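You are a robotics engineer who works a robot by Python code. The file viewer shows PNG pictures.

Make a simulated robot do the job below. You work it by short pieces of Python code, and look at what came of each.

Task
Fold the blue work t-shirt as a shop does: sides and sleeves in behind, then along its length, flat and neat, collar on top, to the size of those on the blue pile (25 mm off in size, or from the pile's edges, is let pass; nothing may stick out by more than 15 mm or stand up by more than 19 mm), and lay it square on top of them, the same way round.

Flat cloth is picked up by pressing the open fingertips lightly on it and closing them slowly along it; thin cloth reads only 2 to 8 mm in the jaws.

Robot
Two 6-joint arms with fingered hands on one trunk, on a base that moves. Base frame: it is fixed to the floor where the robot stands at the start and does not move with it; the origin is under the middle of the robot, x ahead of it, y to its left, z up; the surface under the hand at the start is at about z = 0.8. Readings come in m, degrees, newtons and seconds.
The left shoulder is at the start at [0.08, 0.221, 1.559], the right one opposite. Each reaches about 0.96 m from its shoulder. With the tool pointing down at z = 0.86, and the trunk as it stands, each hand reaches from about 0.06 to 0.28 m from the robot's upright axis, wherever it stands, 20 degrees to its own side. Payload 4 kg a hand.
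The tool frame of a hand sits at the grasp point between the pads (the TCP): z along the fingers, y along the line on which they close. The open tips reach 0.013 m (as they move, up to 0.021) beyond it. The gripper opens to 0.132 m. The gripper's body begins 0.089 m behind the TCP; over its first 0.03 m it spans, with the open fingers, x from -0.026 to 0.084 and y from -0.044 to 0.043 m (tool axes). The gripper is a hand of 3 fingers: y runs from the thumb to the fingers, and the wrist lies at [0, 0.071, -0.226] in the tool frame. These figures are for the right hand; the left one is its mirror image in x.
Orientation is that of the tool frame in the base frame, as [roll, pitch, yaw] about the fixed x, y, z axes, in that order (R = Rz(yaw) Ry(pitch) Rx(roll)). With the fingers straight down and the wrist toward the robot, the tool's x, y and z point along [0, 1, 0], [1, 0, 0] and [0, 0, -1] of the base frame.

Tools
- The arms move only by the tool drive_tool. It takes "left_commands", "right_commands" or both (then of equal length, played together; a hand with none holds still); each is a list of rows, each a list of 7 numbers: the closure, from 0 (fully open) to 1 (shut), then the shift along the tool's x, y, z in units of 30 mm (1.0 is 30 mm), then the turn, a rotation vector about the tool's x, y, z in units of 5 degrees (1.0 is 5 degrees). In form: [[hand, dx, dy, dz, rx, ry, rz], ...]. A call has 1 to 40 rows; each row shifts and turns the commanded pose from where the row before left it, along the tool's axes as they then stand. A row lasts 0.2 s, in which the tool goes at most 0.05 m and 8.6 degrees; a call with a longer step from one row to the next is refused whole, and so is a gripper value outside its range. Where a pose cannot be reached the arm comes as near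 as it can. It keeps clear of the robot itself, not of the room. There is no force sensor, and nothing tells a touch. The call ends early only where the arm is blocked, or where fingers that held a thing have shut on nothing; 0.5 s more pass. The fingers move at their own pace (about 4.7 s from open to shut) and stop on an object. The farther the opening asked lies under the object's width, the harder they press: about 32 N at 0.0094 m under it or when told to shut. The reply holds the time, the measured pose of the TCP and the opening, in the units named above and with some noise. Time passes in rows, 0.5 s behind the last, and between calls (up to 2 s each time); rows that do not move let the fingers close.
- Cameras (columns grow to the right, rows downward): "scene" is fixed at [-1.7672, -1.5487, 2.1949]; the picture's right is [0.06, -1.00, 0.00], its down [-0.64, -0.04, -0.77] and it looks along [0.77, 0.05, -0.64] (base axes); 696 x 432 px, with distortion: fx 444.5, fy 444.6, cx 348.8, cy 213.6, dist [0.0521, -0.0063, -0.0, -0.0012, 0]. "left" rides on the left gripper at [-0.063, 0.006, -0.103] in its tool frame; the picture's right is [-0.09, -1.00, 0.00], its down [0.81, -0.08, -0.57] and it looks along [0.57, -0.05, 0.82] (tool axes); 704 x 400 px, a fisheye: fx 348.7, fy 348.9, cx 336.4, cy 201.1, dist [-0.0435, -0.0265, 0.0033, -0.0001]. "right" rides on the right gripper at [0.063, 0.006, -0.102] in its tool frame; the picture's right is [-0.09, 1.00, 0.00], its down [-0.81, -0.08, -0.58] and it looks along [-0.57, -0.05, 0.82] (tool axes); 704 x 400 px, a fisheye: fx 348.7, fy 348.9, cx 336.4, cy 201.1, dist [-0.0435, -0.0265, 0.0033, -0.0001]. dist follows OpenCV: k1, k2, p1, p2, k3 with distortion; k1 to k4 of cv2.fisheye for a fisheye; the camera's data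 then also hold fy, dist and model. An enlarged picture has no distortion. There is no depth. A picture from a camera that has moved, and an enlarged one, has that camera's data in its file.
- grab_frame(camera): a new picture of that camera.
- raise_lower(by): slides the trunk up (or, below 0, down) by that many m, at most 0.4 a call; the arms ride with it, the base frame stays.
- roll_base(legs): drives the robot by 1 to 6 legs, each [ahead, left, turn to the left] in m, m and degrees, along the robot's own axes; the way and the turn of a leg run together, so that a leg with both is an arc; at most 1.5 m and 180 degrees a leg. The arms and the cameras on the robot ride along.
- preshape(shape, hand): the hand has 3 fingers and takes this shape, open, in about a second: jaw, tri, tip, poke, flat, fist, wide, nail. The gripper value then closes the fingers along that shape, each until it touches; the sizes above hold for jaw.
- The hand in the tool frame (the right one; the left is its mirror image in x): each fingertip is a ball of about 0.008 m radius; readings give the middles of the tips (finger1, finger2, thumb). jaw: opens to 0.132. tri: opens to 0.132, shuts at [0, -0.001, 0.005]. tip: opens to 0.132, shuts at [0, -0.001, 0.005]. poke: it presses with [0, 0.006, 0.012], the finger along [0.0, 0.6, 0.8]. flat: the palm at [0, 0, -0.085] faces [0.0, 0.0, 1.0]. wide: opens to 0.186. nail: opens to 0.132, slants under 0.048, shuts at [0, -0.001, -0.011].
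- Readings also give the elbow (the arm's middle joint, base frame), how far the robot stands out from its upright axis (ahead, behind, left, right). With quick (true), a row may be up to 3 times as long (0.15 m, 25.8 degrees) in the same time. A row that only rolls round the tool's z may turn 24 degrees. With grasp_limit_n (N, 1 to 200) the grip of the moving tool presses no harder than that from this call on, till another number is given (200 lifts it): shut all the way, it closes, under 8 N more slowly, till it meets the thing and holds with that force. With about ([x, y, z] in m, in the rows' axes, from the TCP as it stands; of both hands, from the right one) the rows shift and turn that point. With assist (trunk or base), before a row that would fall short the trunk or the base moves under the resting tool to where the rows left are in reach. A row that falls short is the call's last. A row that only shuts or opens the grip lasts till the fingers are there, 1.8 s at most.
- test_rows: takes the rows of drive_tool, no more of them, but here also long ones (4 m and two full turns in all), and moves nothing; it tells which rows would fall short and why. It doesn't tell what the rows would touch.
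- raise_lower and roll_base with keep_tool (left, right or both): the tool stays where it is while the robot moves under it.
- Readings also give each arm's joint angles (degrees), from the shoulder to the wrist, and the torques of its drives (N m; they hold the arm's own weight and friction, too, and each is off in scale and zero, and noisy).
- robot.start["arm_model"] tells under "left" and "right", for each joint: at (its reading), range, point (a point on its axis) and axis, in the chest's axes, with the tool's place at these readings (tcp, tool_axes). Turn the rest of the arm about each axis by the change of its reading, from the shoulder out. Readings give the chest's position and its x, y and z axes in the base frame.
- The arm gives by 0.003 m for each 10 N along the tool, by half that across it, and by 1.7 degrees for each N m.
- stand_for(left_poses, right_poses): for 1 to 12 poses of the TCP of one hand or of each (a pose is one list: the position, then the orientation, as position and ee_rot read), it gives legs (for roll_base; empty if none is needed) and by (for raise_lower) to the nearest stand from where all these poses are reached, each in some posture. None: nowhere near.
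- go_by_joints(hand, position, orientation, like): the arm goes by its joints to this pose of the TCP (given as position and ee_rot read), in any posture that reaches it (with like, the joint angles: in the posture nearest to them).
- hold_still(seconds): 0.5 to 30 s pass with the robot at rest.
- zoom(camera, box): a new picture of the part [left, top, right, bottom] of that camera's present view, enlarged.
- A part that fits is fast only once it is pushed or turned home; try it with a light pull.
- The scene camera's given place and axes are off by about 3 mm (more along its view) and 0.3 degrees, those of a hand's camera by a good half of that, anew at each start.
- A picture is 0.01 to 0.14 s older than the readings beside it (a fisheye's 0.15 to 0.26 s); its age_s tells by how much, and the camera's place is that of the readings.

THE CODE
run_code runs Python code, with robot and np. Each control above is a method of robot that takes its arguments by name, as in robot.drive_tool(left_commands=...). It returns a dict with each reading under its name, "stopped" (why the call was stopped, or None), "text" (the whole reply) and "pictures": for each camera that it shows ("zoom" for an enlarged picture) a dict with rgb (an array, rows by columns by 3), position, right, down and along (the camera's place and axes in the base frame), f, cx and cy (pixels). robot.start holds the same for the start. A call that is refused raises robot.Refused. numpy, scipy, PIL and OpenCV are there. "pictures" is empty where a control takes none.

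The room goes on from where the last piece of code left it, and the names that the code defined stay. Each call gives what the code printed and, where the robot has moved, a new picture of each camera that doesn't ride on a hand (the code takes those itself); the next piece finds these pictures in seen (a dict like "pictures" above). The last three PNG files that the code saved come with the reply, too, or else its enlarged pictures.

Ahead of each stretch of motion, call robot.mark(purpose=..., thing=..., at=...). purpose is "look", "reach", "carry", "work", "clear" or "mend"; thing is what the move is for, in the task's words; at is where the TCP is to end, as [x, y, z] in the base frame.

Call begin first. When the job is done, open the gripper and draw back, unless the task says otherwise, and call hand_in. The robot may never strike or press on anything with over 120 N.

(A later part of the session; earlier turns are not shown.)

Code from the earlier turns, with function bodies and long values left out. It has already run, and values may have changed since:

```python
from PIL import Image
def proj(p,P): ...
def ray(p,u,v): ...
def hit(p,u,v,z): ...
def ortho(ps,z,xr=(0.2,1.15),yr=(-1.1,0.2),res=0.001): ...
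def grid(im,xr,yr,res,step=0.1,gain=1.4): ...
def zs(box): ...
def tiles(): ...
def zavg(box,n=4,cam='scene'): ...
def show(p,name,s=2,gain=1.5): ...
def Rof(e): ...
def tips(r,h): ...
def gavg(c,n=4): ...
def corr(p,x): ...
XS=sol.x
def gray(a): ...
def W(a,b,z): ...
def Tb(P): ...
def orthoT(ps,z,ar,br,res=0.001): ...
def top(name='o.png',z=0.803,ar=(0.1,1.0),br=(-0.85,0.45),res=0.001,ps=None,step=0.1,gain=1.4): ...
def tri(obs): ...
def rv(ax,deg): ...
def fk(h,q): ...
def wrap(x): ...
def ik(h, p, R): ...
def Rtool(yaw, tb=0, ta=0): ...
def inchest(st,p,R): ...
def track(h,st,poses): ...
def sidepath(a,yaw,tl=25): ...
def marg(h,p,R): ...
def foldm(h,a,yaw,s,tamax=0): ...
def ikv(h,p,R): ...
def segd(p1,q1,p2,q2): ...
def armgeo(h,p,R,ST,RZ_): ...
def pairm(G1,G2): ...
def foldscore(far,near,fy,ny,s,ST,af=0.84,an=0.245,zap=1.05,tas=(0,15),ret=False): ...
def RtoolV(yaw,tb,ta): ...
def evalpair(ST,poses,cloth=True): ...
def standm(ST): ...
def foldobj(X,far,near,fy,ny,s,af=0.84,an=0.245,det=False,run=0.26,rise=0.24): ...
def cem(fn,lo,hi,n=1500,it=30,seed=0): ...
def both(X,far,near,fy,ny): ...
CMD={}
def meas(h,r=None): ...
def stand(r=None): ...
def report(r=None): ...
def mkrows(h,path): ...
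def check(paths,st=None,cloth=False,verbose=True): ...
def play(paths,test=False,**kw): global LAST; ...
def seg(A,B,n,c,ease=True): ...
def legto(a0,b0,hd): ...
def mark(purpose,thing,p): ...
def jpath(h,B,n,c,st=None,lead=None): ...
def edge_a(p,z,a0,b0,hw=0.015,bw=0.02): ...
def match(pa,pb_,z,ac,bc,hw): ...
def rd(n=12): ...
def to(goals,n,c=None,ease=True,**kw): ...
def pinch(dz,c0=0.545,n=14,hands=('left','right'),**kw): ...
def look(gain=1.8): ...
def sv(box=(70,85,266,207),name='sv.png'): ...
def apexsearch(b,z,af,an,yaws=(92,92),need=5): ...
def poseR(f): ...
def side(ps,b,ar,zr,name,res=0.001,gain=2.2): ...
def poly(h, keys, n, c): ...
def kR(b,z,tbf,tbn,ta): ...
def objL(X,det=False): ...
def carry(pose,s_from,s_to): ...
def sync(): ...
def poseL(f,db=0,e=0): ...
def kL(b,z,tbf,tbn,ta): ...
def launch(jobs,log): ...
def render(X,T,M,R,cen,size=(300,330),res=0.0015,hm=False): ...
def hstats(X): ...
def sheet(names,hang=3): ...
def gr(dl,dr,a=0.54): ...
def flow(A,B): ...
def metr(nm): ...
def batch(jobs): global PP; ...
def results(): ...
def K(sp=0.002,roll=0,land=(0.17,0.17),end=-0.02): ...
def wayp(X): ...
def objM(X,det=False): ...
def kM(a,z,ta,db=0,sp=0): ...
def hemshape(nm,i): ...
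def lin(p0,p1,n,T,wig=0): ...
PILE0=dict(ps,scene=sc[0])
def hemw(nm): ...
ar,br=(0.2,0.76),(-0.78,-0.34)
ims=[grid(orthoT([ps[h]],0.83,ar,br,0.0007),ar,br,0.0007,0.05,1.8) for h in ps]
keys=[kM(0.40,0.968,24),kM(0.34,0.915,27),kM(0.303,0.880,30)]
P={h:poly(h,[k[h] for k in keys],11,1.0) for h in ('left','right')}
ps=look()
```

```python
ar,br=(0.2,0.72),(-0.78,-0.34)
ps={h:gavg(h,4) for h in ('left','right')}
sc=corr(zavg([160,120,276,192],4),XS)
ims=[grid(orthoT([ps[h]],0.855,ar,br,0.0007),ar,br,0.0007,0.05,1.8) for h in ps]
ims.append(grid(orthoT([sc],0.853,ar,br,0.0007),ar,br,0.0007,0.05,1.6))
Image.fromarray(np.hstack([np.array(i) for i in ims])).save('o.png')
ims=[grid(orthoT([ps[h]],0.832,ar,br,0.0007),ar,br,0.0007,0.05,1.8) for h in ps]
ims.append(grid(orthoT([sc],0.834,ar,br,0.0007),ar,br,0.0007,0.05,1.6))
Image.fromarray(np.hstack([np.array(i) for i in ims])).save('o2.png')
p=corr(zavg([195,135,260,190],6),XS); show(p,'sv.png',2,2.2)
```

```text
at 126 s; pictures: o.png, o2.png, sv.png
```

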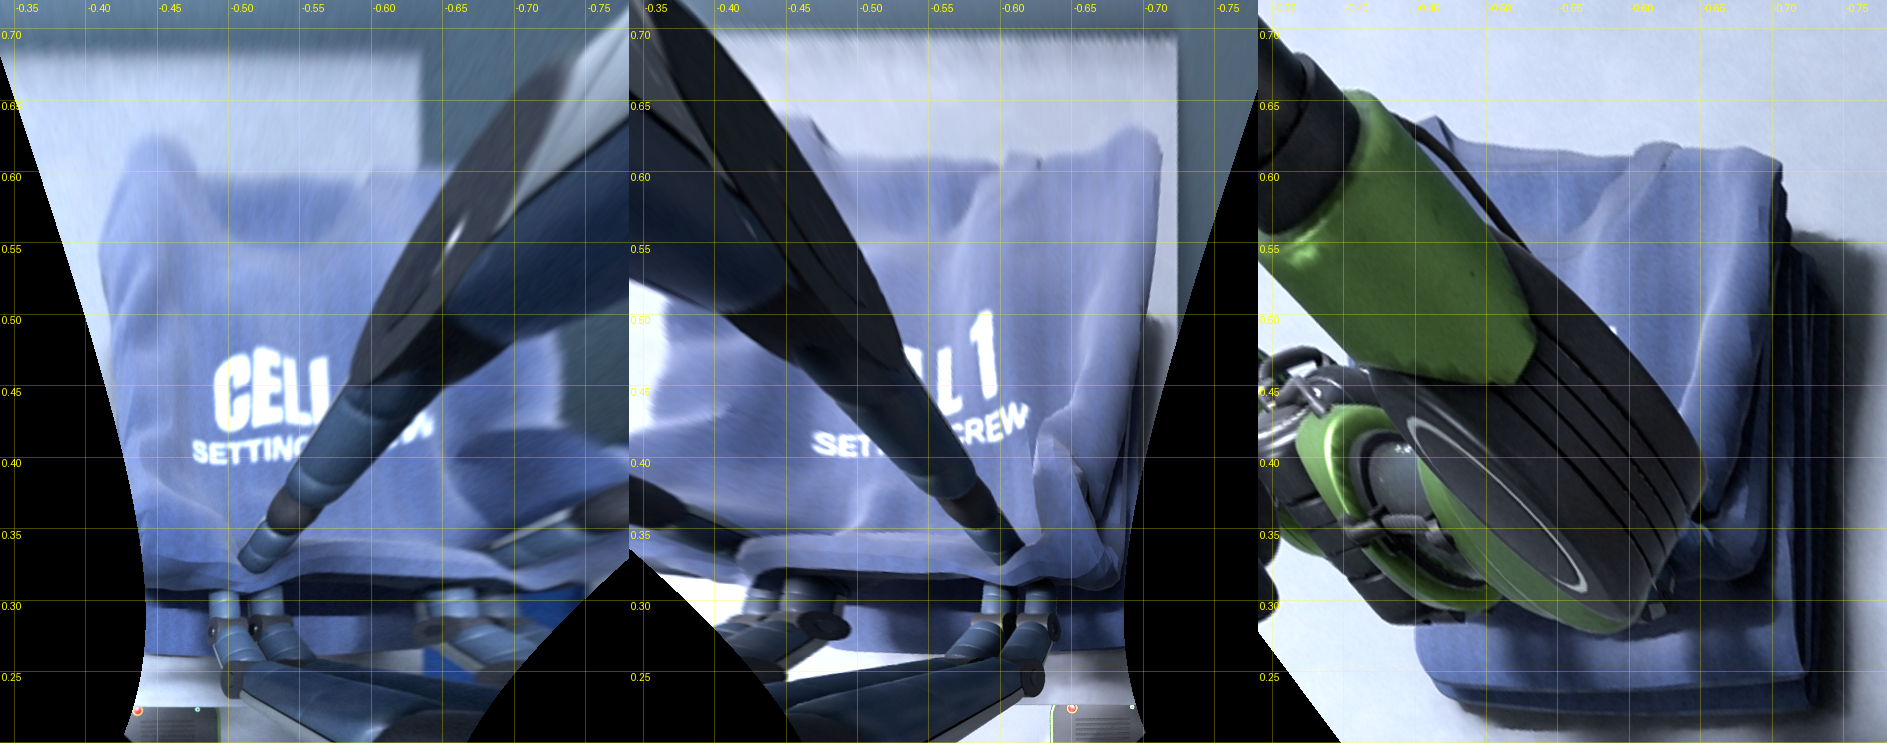

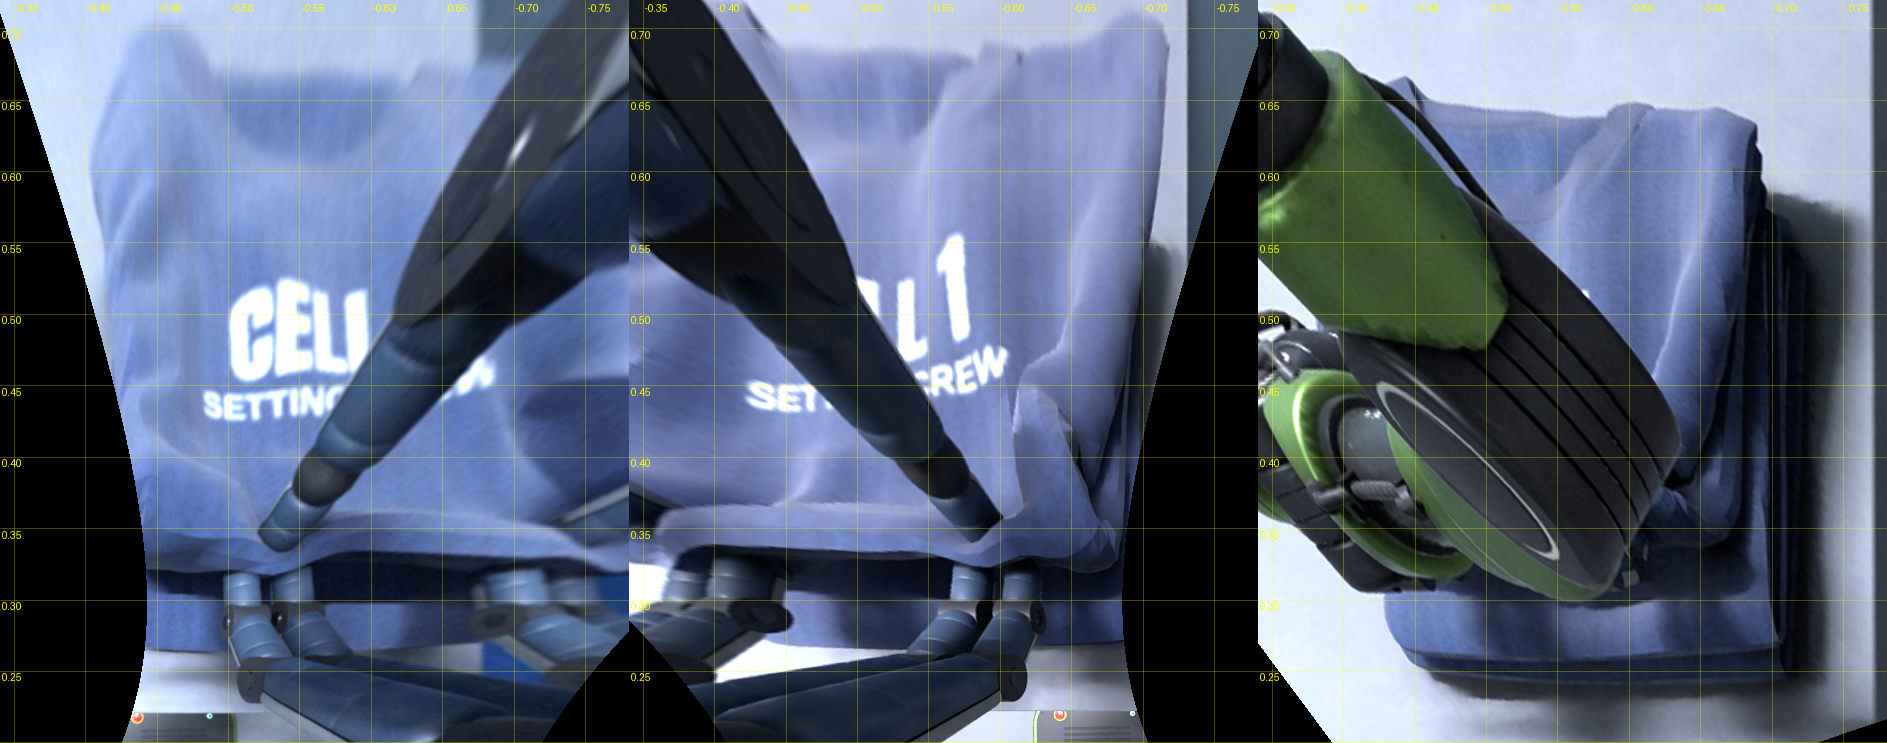

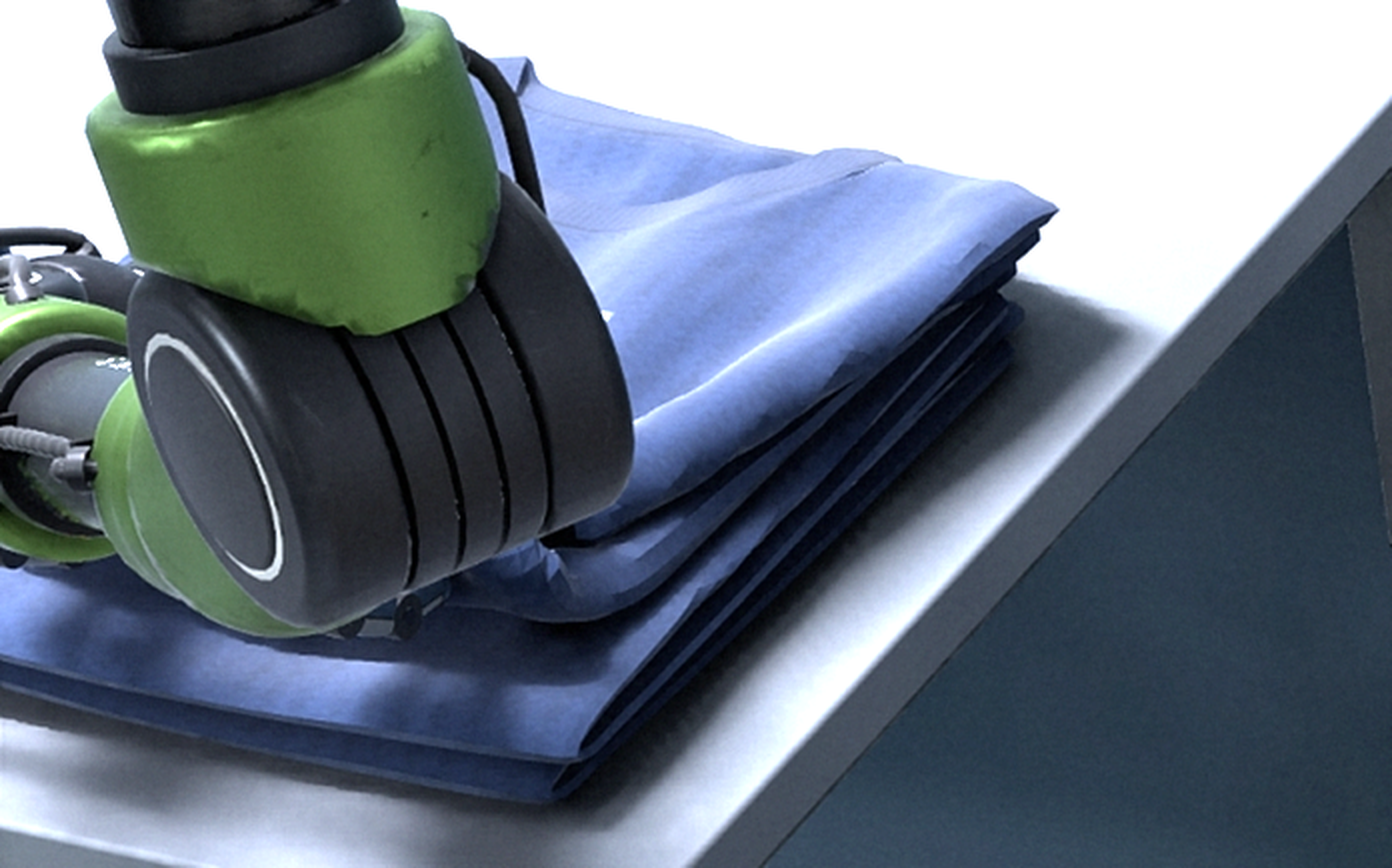

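```python
pr=zavg([60,0,400,200],4,'right'); show(pr,'r.png',2,2.0)
pl=zavg([280,0,620,200],4,'left'); show(pl,'l.png',2,1.6)
pl2=zavg([260,240,520,400],4,'left'); show(pl2,'l2.png',1.5,1.8)
```

```text
at 126 s; pictures: r.png, l.png, l2.png
```

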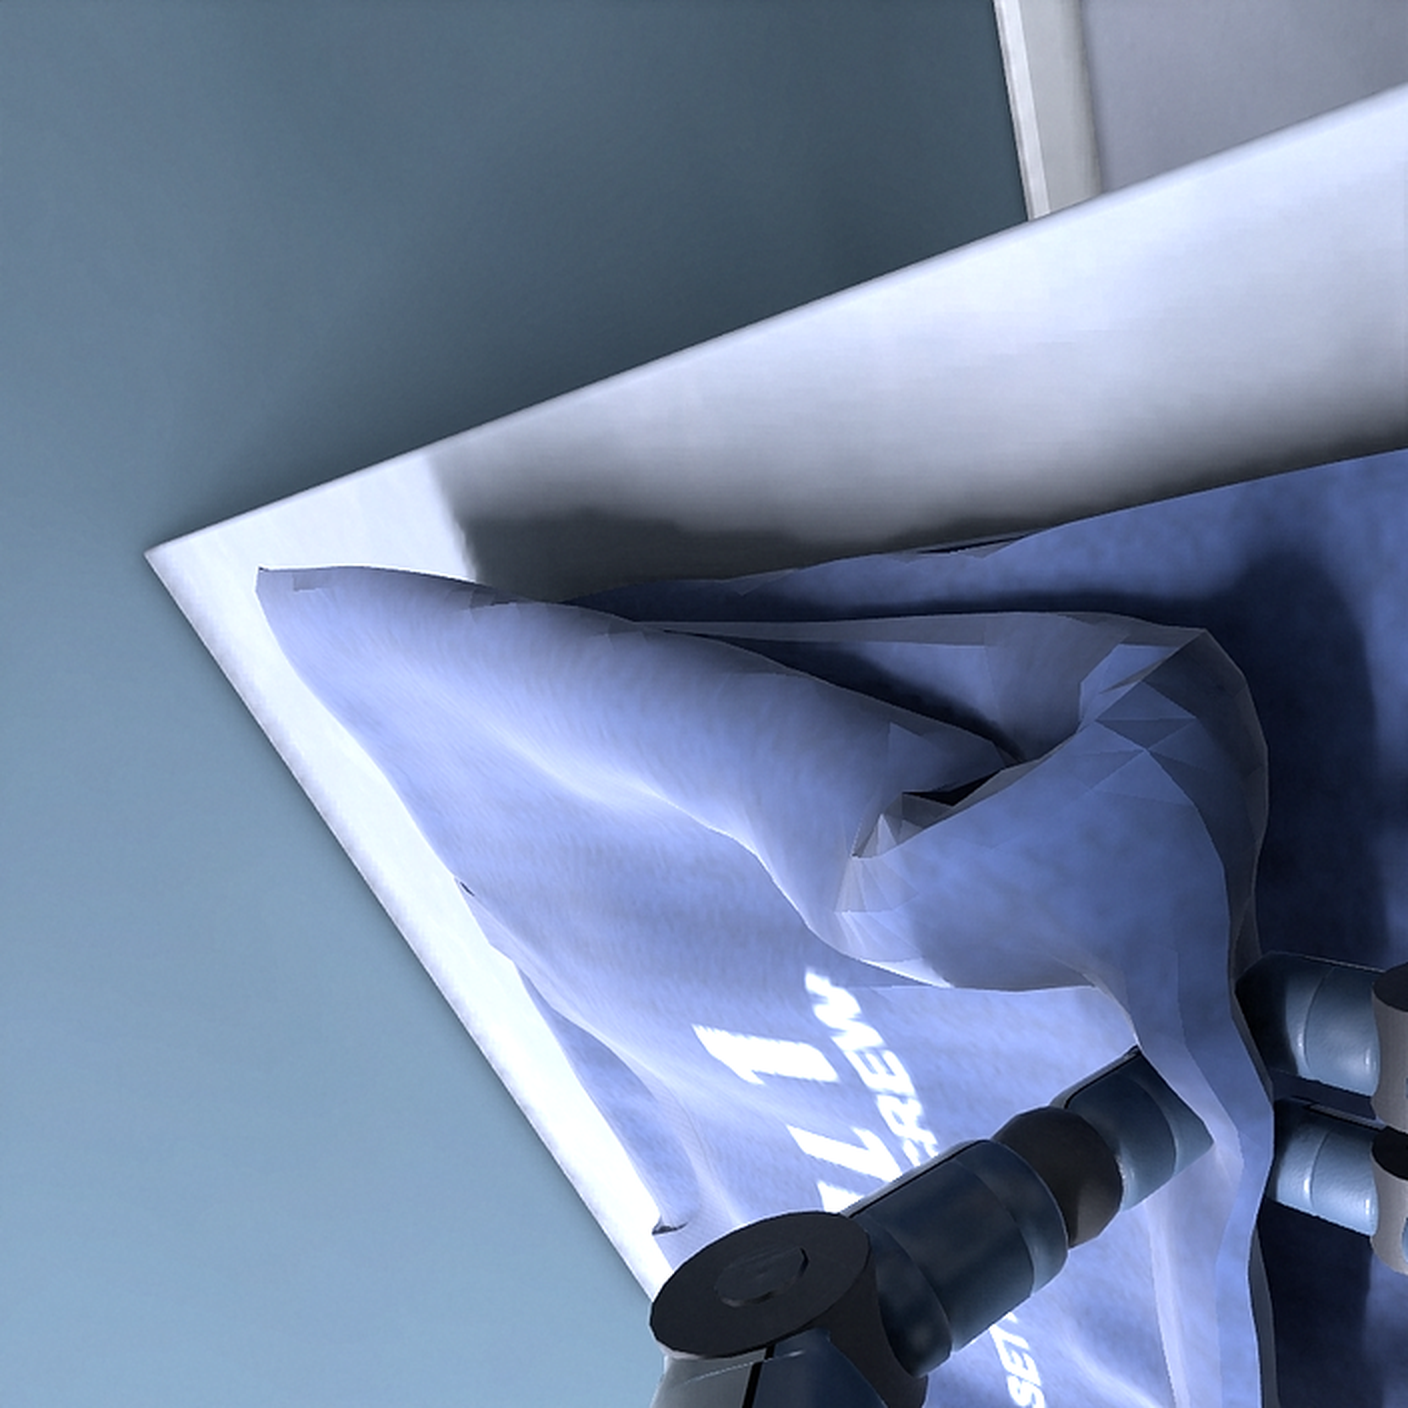

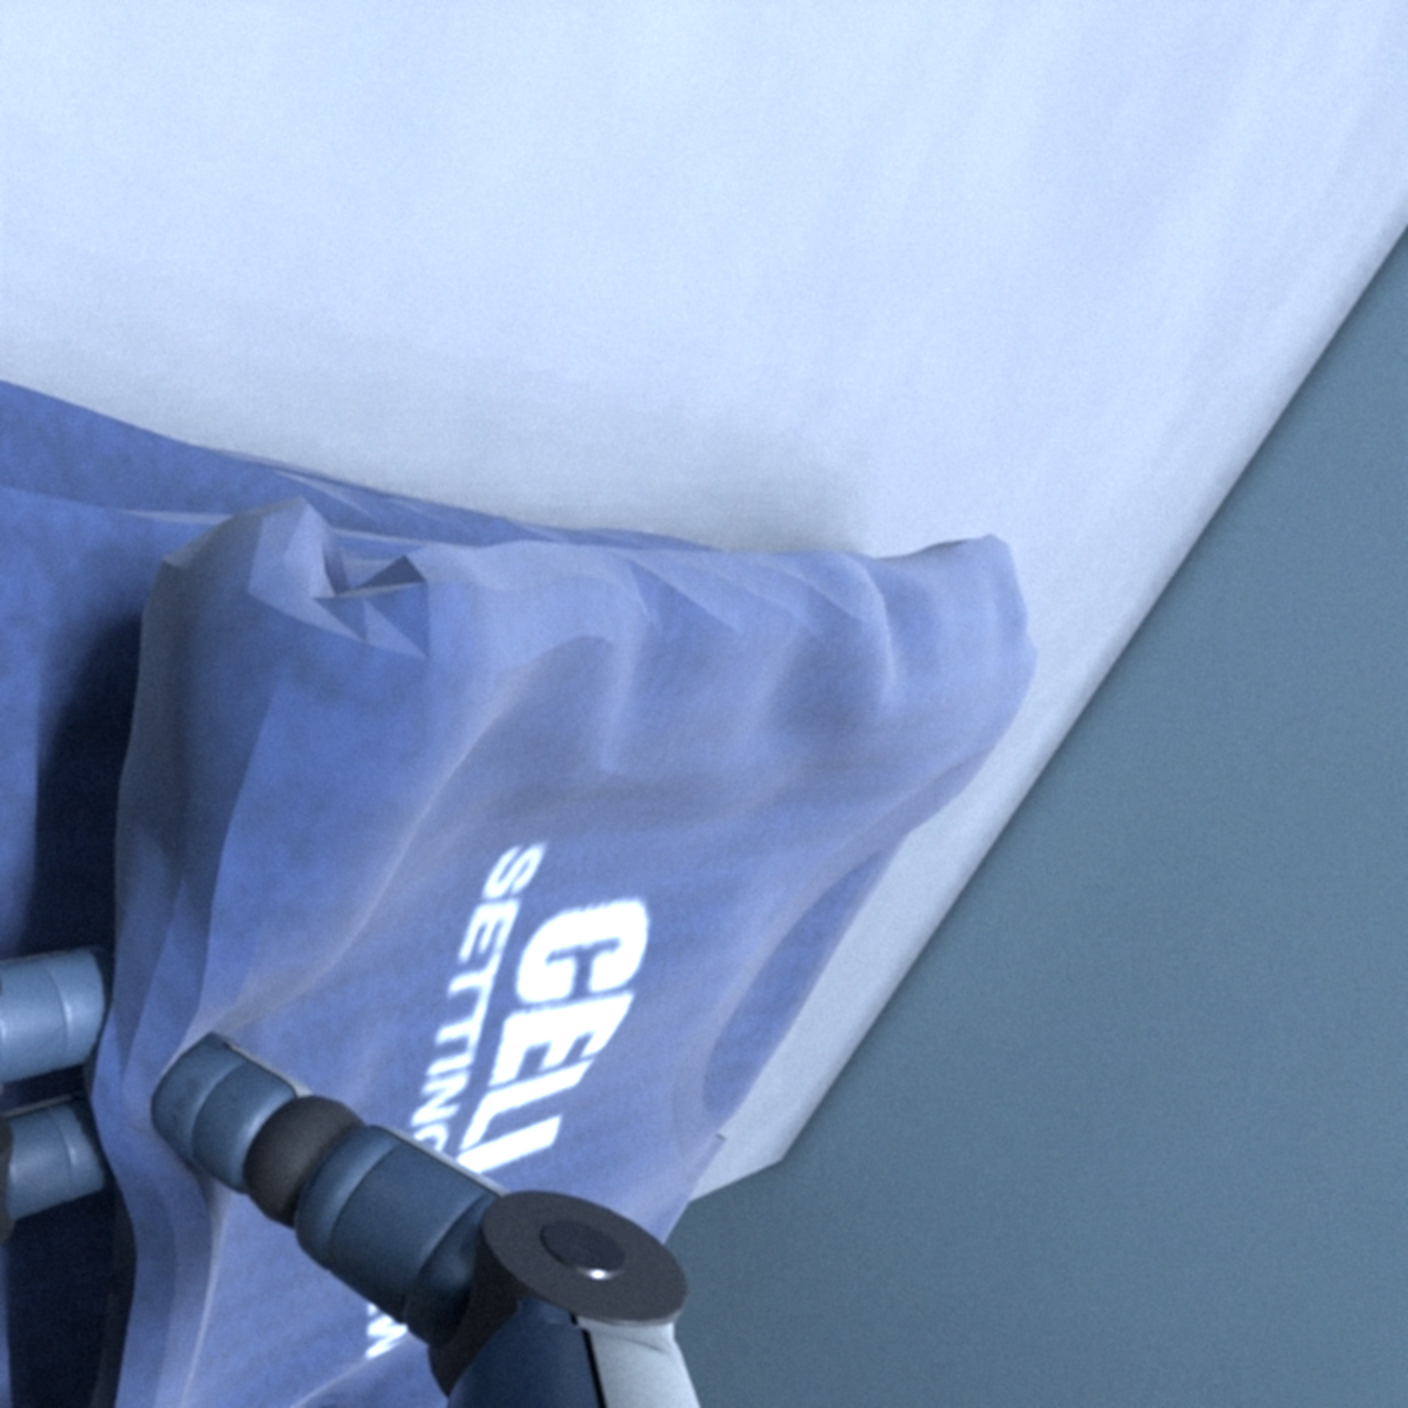

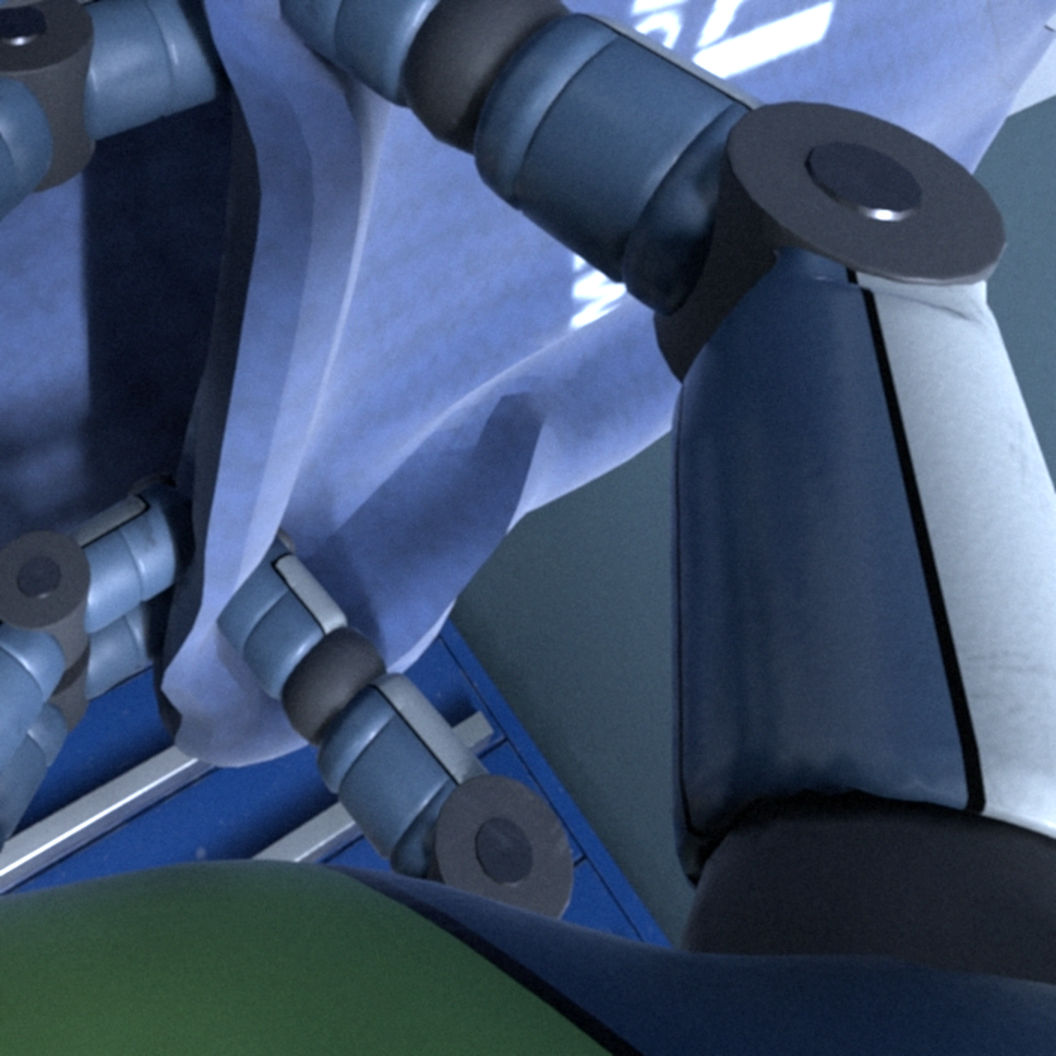

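```python
for ta in (40,50,55,60,70):
    k=kM(0.287,0.872,ta); P={h:seg(CMD[h],k[h],8,1.0) for h in k}
    print(ta); m,G=check(P); r=play(P,test=True)
```

```text
40
margin [6. 6. 6. 6. 6. 6. 6. 6.]
left jm [41. 41. 41. 41. 39. 37. 36. 35.] 
  q_end [-72. -24.   0.  86. -90. -69. -64.]
right jm [40. 40. 40. 41. 39. 37. 35. 34.] 
  q_end [-73. -25.   0.  86. -88. -71. -64.]
every row is in reach
left fingertips at the last pose, as now bent (base frame): [[0.147, -0.544, 0.863], [0.142, -0.568, 0.865], [0.155, -0.559, 0.877]]
right fingertips at the last pose, as now bent (base frame): [[0.109, -0.691, 0.864], [0.115, -0.667, 0.864], [0.124, -0.682, 0.877]]
50
margin [6. 6. 6. 6. 6. 6. 6. 6.]
left jm [41. 41. 40. 37. 34. 32. 30. 28.] 
  q_end [-79. -22.   0.  77. -97. -80. -55.]
right jm [40. 40. 40. 37. 34. 31. 29. 28.] 
  q_end [-79. -22.   0.  77. -95. -82. -55.]
every row is in reach
left fingertips at the last pose, as now bent (base frame): [[0.148, -0.544, 0.862], [0.143, -0.568, 0.864], [0.154, -0.558, 0.878]]
right fingertips at the last pose, as now bent (base frame): [[0.11, -0.691, 0.863], [0.116, -0.668, 0.863], [0.123, -0.682, 0.879]]
55
margin [6. 6. 6. 6. 6. 6. 6. 6.]
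left jm [41. 41. 39. 36. 32. 30. 27. 26.] 
  q_end [ -81.  -19.    0.   71. -100.  -85.  -51.]
right jm [40. 41. 39. 35. 32. 29. 26. 25.] 
  q_end [-82. -19.   0.  71. -98. -88. -52.]
every row is in reach
left fingertips at the last pose, as now bent (base frame): [[0.149, -0.545, 0.862], [0.144, -0.568, 0.864], [0.154, -0.558, 0.879]]
right fingertips at the last pose, as now bent (base frame): [[0.111, -0.691, 0.863], [0.117, -0.668, 0.863], [0.122, -0.682, 0.879]]
60
margin [6. 6. 6. 6. 6. 6. 6. 6.]
left jm [41. 41. 38. 34. 30. 27. 25. 24.] 
  q_end [ -83.  -17.    0.   65. -103.  -91.  -47.]
right jm [40. 41. 37. 33. 30. 27. 24. 22.] 
  q_end [ -84.  -17.    0.   65. -101.  -93.  -48.]
every row is in reach
left fingertips at the last pose, as now bent (base frame): [[0.15, -0.545, 0.862], [0.145, -0.568, 0.864], [0.153, -0.558, 0.879]]
right fingertips at the last pose, as now bent (base frame): [[0.111, -0.691, 0.863], [0.118, -0.668, 0.863], [0.122, -0.682, 0.88]]
70
margin [6. 6. 6. 6. 6. 6. 6. 6.]
left jm [41. 40. 36. 31. 27. 23. 17. 13.] 
  q_end [ -85.  -10.    0.   48. -107. -102.  -39.]
right jm [40. 40. 35. 30. 26. 21. 15. 11.] 
  q_end [ -86.  -10.    0.   48. -105. -104.  -40.]
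every row is in reach
left fingertips at the last pose, as now bent (base frame): [[0.152, -0.545, 0.862], [0.146, -0.569, 0.864], [0.152, -0.558, 0.88]]
right fingertips at the last pose, as now bent (base frame): [[0.113, -0.692, 0.863], [0.119, -0.669, 0.863], [0.12, -0.681, 0.881]]
at 126 s; pictures: scene
```

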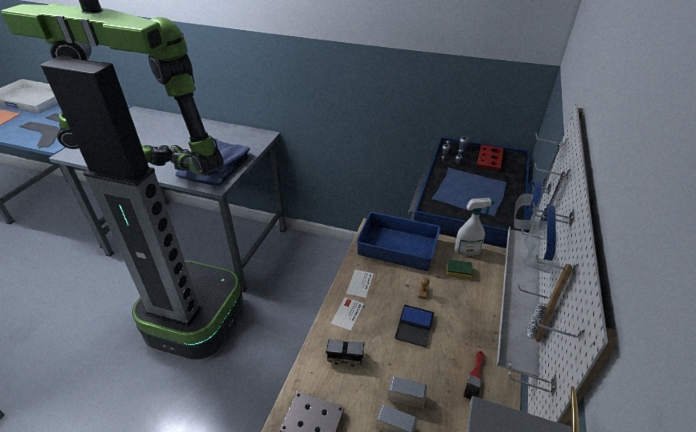

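```python
k=kM(0.286,0.874,55); P={h:seg(CMD[h],k[h],6,1.0) for h in k}
r=play(P)
p=sv(box=(160,110,280,185)); ps=look()
```

```text
t 127.8 stopped None stand [-0.041 -0.566  1.     1.55 ]
left [ 0.2862 -0.5     0.8745] err mm [ 0.2 -0.   0.5] deg [-0.1 -0.1 -0.1] open 0.0125 tipz [0.8645 0.8674 0.8813] q [-80.7, -19.8, 0.0, 72.2, -100.5, -84.9, -51.4] tq [-1.19, 0.08, -0.57, 3.51, -1.14, -0.69, -0.12]
right [ 0.2864 -0.6278  0.8746] err mm [0.4 0.7 0.6] deg [0.1 0.  0. ] open 0.012 tipz [0.8658 0.8657 0.8808] q [-81.7, -19.2, 0.0, 71.9, -98.4, -87.4, -52.1] tq [-0.47, -0.65, 0.6, 3.55, -0.88, -0.99, -0.1]
at 128 s; pictures: scene, sv.png, hands.png
```

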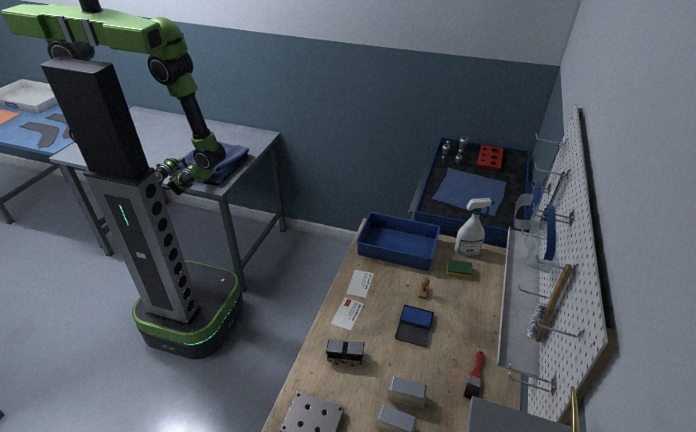

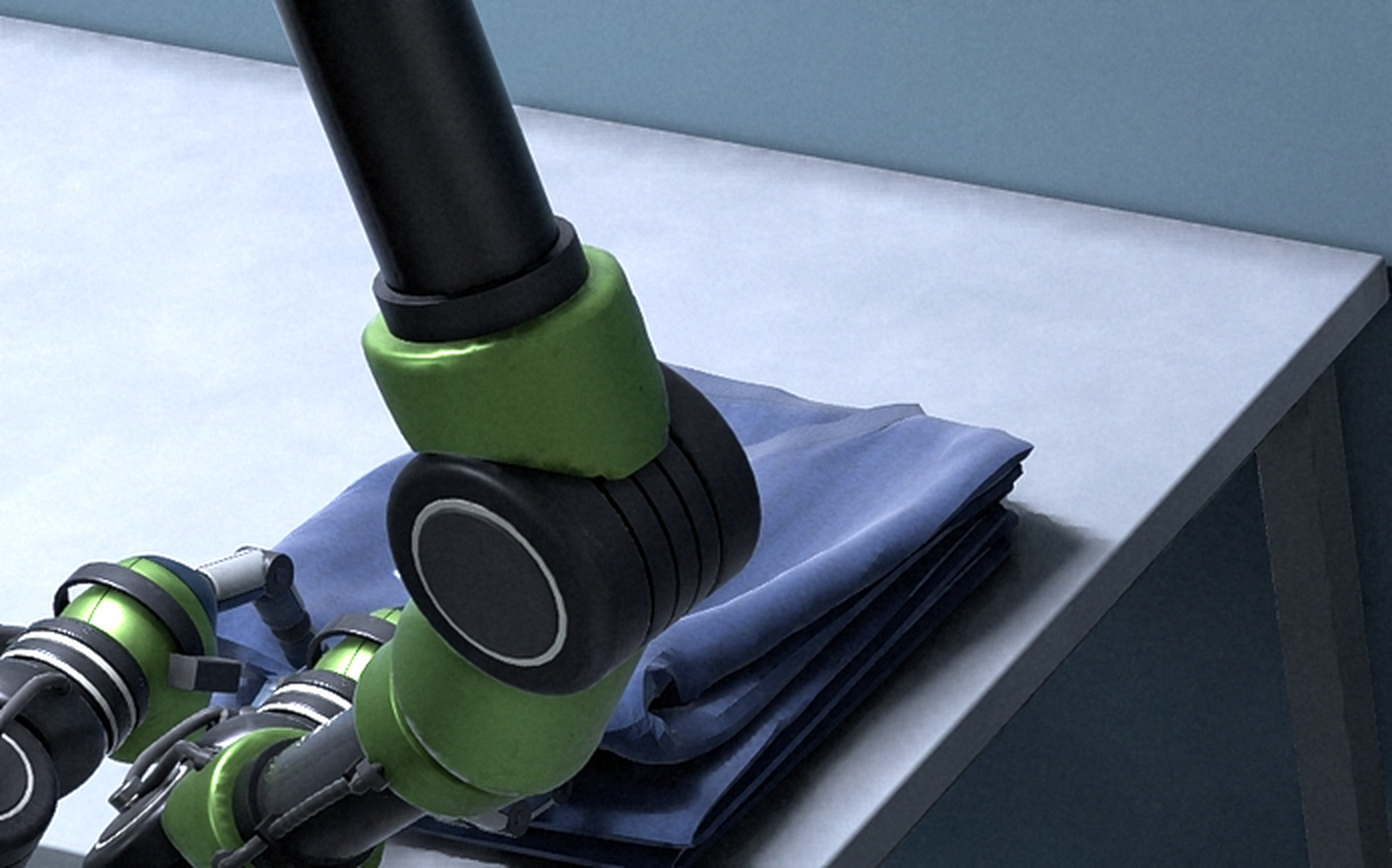

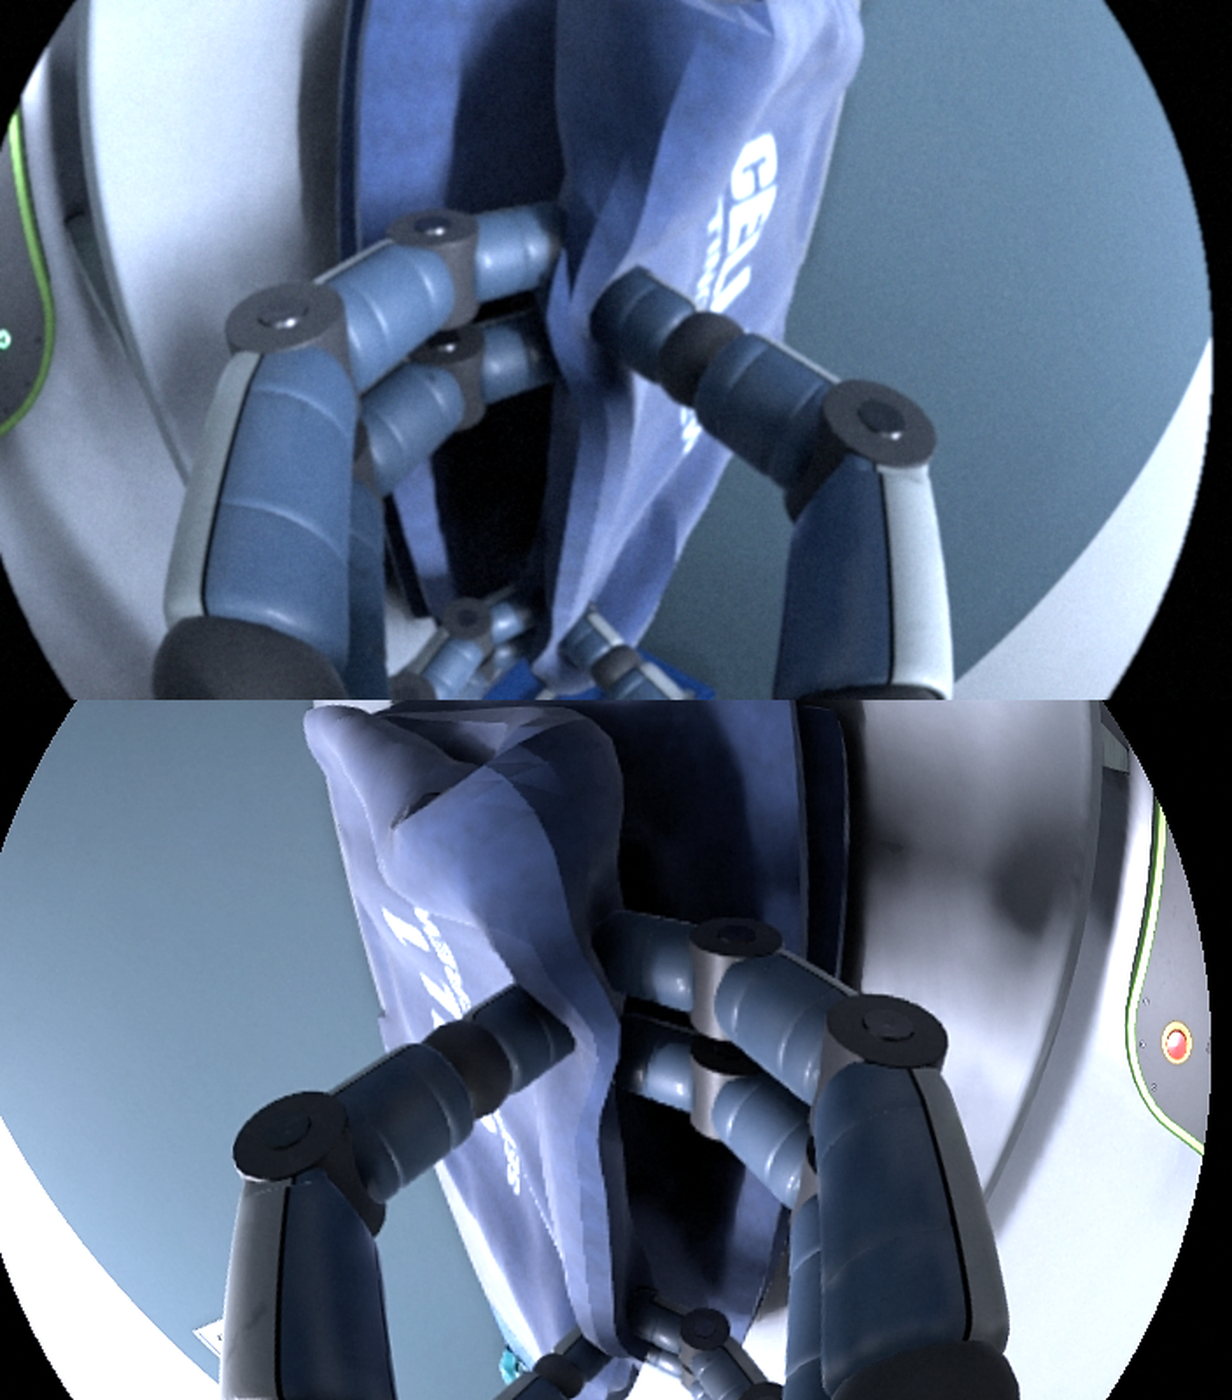

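```python
ar,br=(0.2,0.72),(-0.78,-0.34)
sc=corr(zavg([160,120,276,192],6),XS)
ims=[grid(orthoT([PILE0['scene']],0.834,ar,br,0.0007),ar,br,0.0007,0.05,1.6),grid(orthoT([sc],0.853,ar,br,0.0007),ar,br,0.0007,0.05,1.6)]
Image.fromarray(np.hstack([np.array(i) for i in ims])).save('o.png')
pr=zavg([60,0,400,200],4,'right'); show(pr,'r.png',2,2.0)
p=corr(zavg([195,135,260,190],6),XS); show(p,'sv.png',2,2.2)
```

```text
at 128 s; pictures: o.png, r.png, sv.png
```

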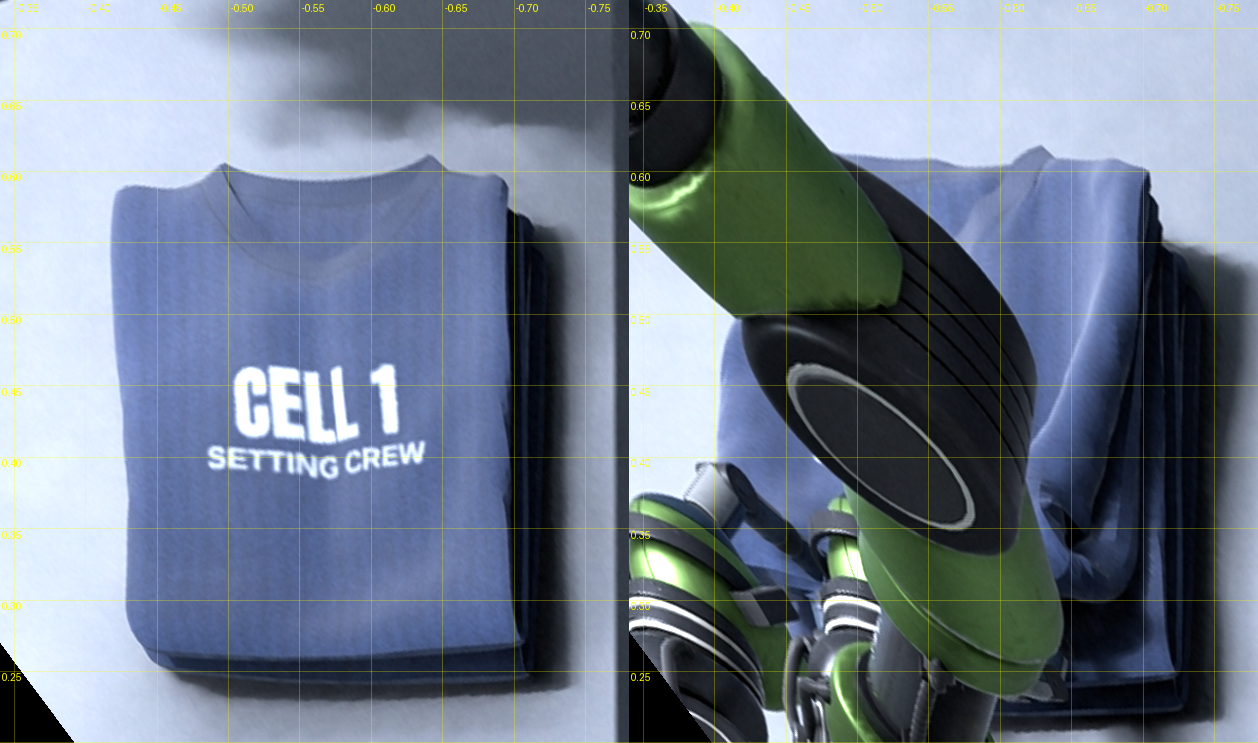

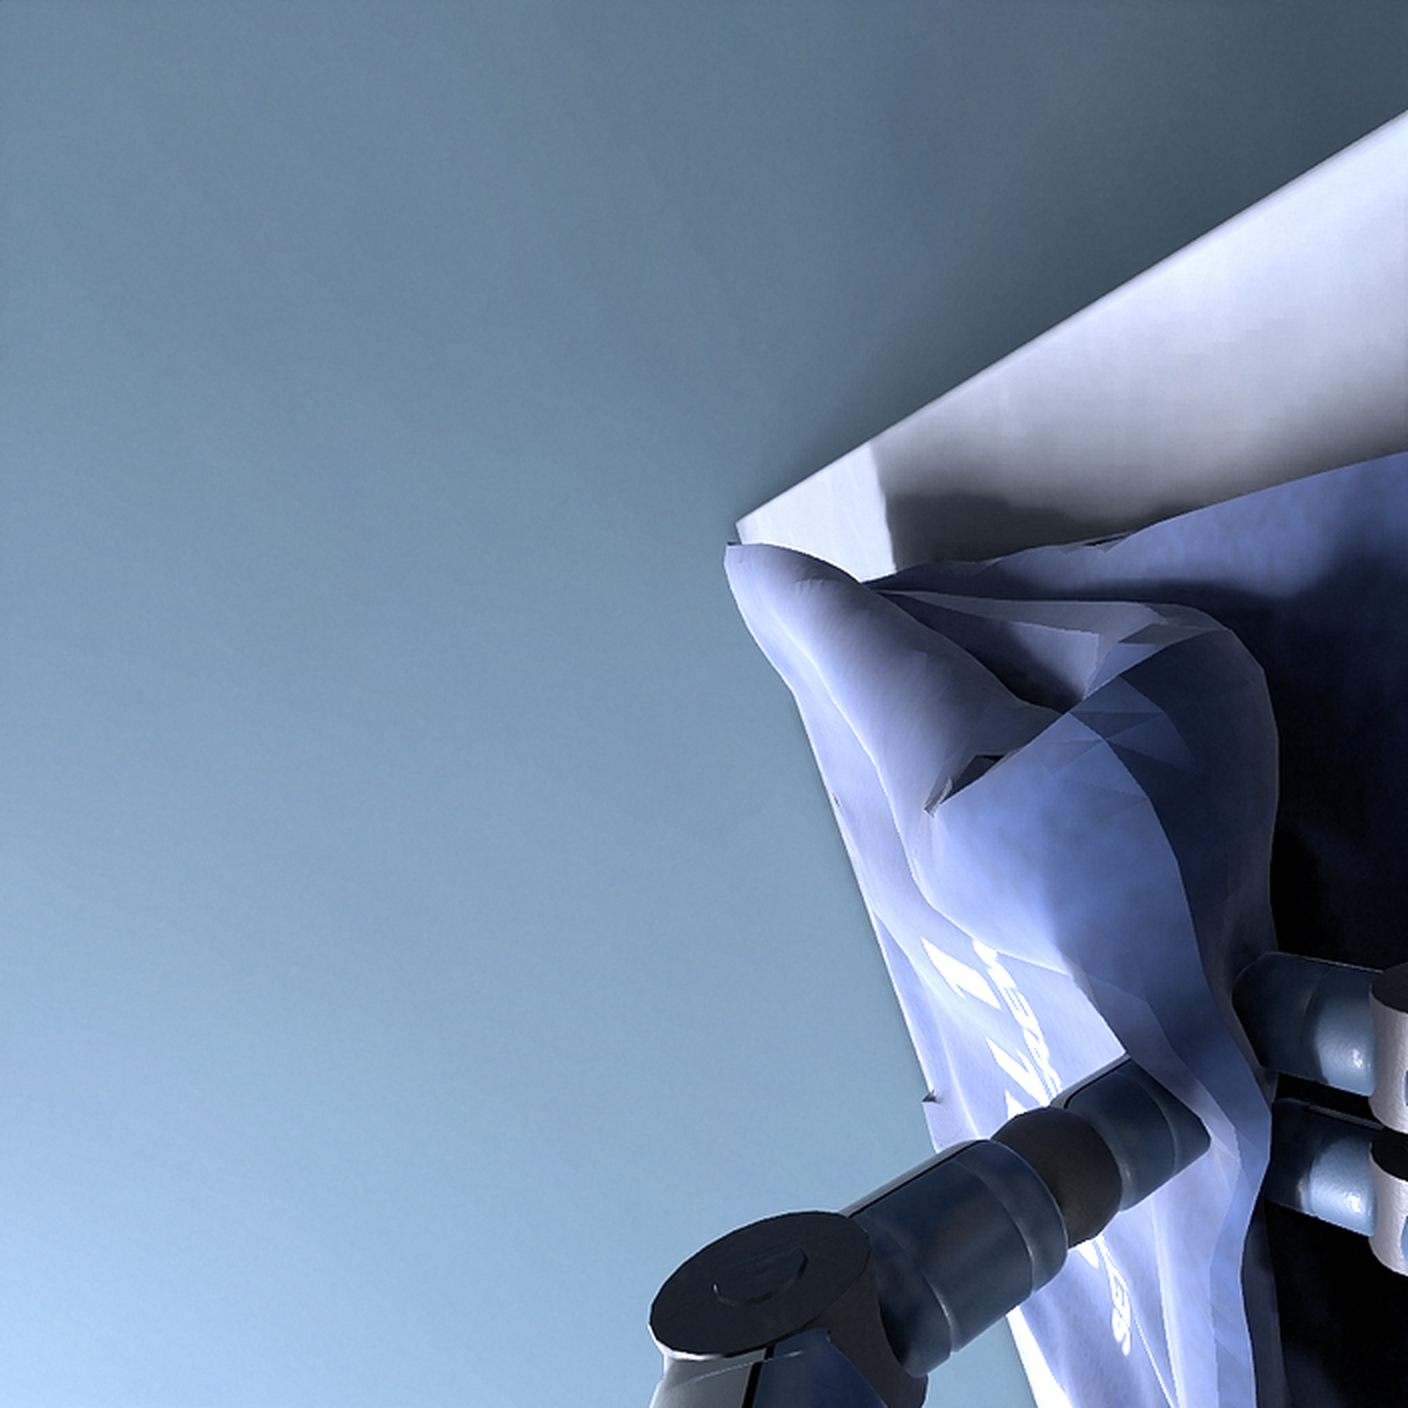

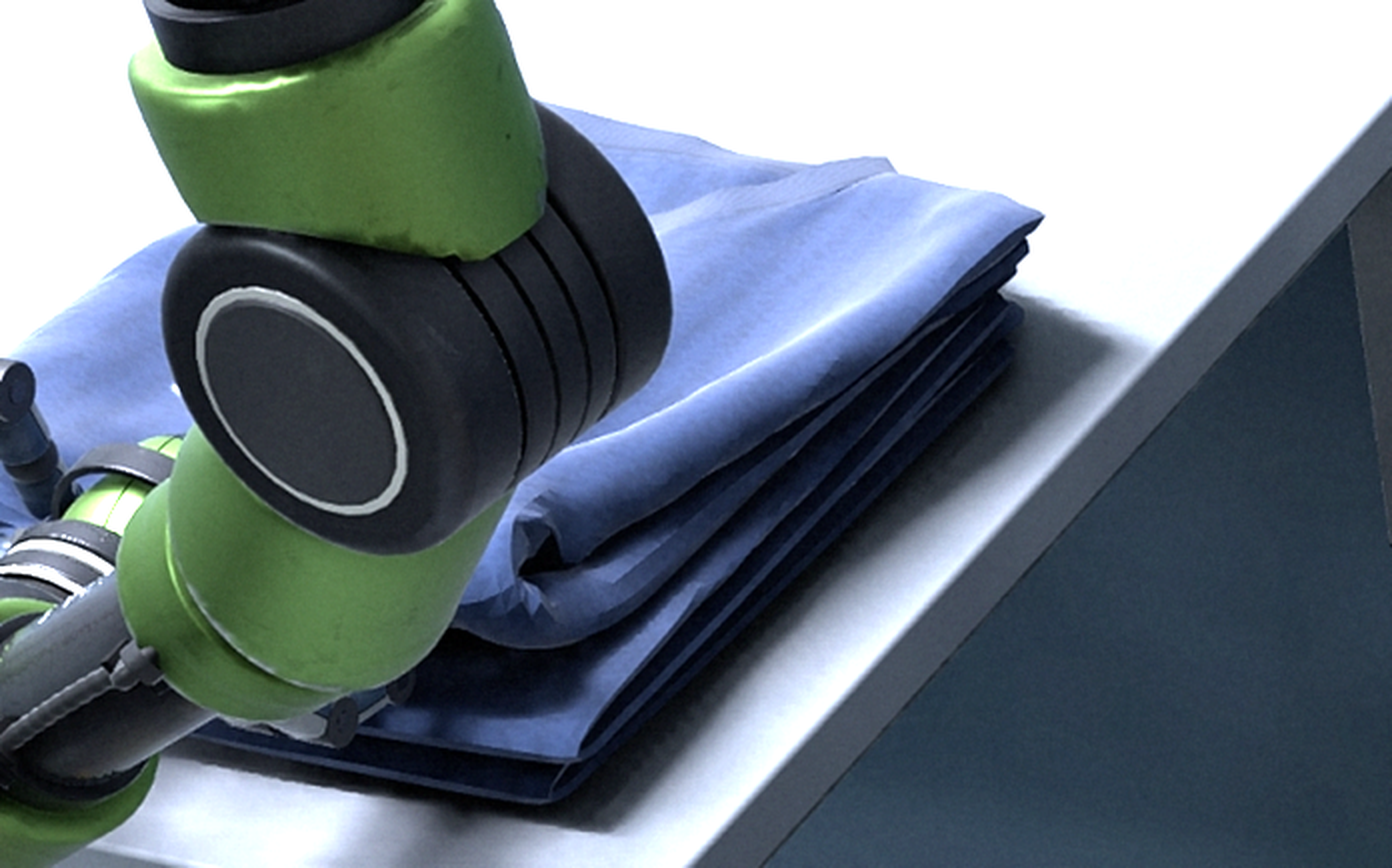

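```python
for nm,(u,v),(u2,v2) in [('notch',(930,810),(520,515)),('c1',(1075,712),(520,575)),('c2',(1130,642),(540,600)),('c3',(1195,630),(530,615)),('sh',(728,545),(1043,215)),('lobe',(1050,712),(560,565))]:
    X,e=tri([(pr,u/2,v/2),(p,u2/2,v2/2)]); print(nm,Tb(X).round(4),np.round(e,4))
pz=corr(zavg([208,160,236,180],8),XS); show(pz,'sv.png',2,2.6)
pl=zavg([280,0,620,200],4,'left'); show(pl,'l.png',2,1.8)
```

```text
notch [ 0.3168 -0.6685  0.8946] [0.0008 0.0008]
c1 [ 0.2993 -0.6777  0.8817] [0.0013 0.0013]
c2 [ 0.2983 -0.6839  0.8738] [0.0012 0.0012]
c3 [ 0.2902 -0.6845  0.8716] [0.0025 0.0025]
sh [ 0.5871 -0.7115  0.8627] [0.0008 0.0008]
lobe [ 0.3222 -0.6761  0.8729] [0.0007 0.0007]
at 128 s; pictures: sv.png, l.png
```

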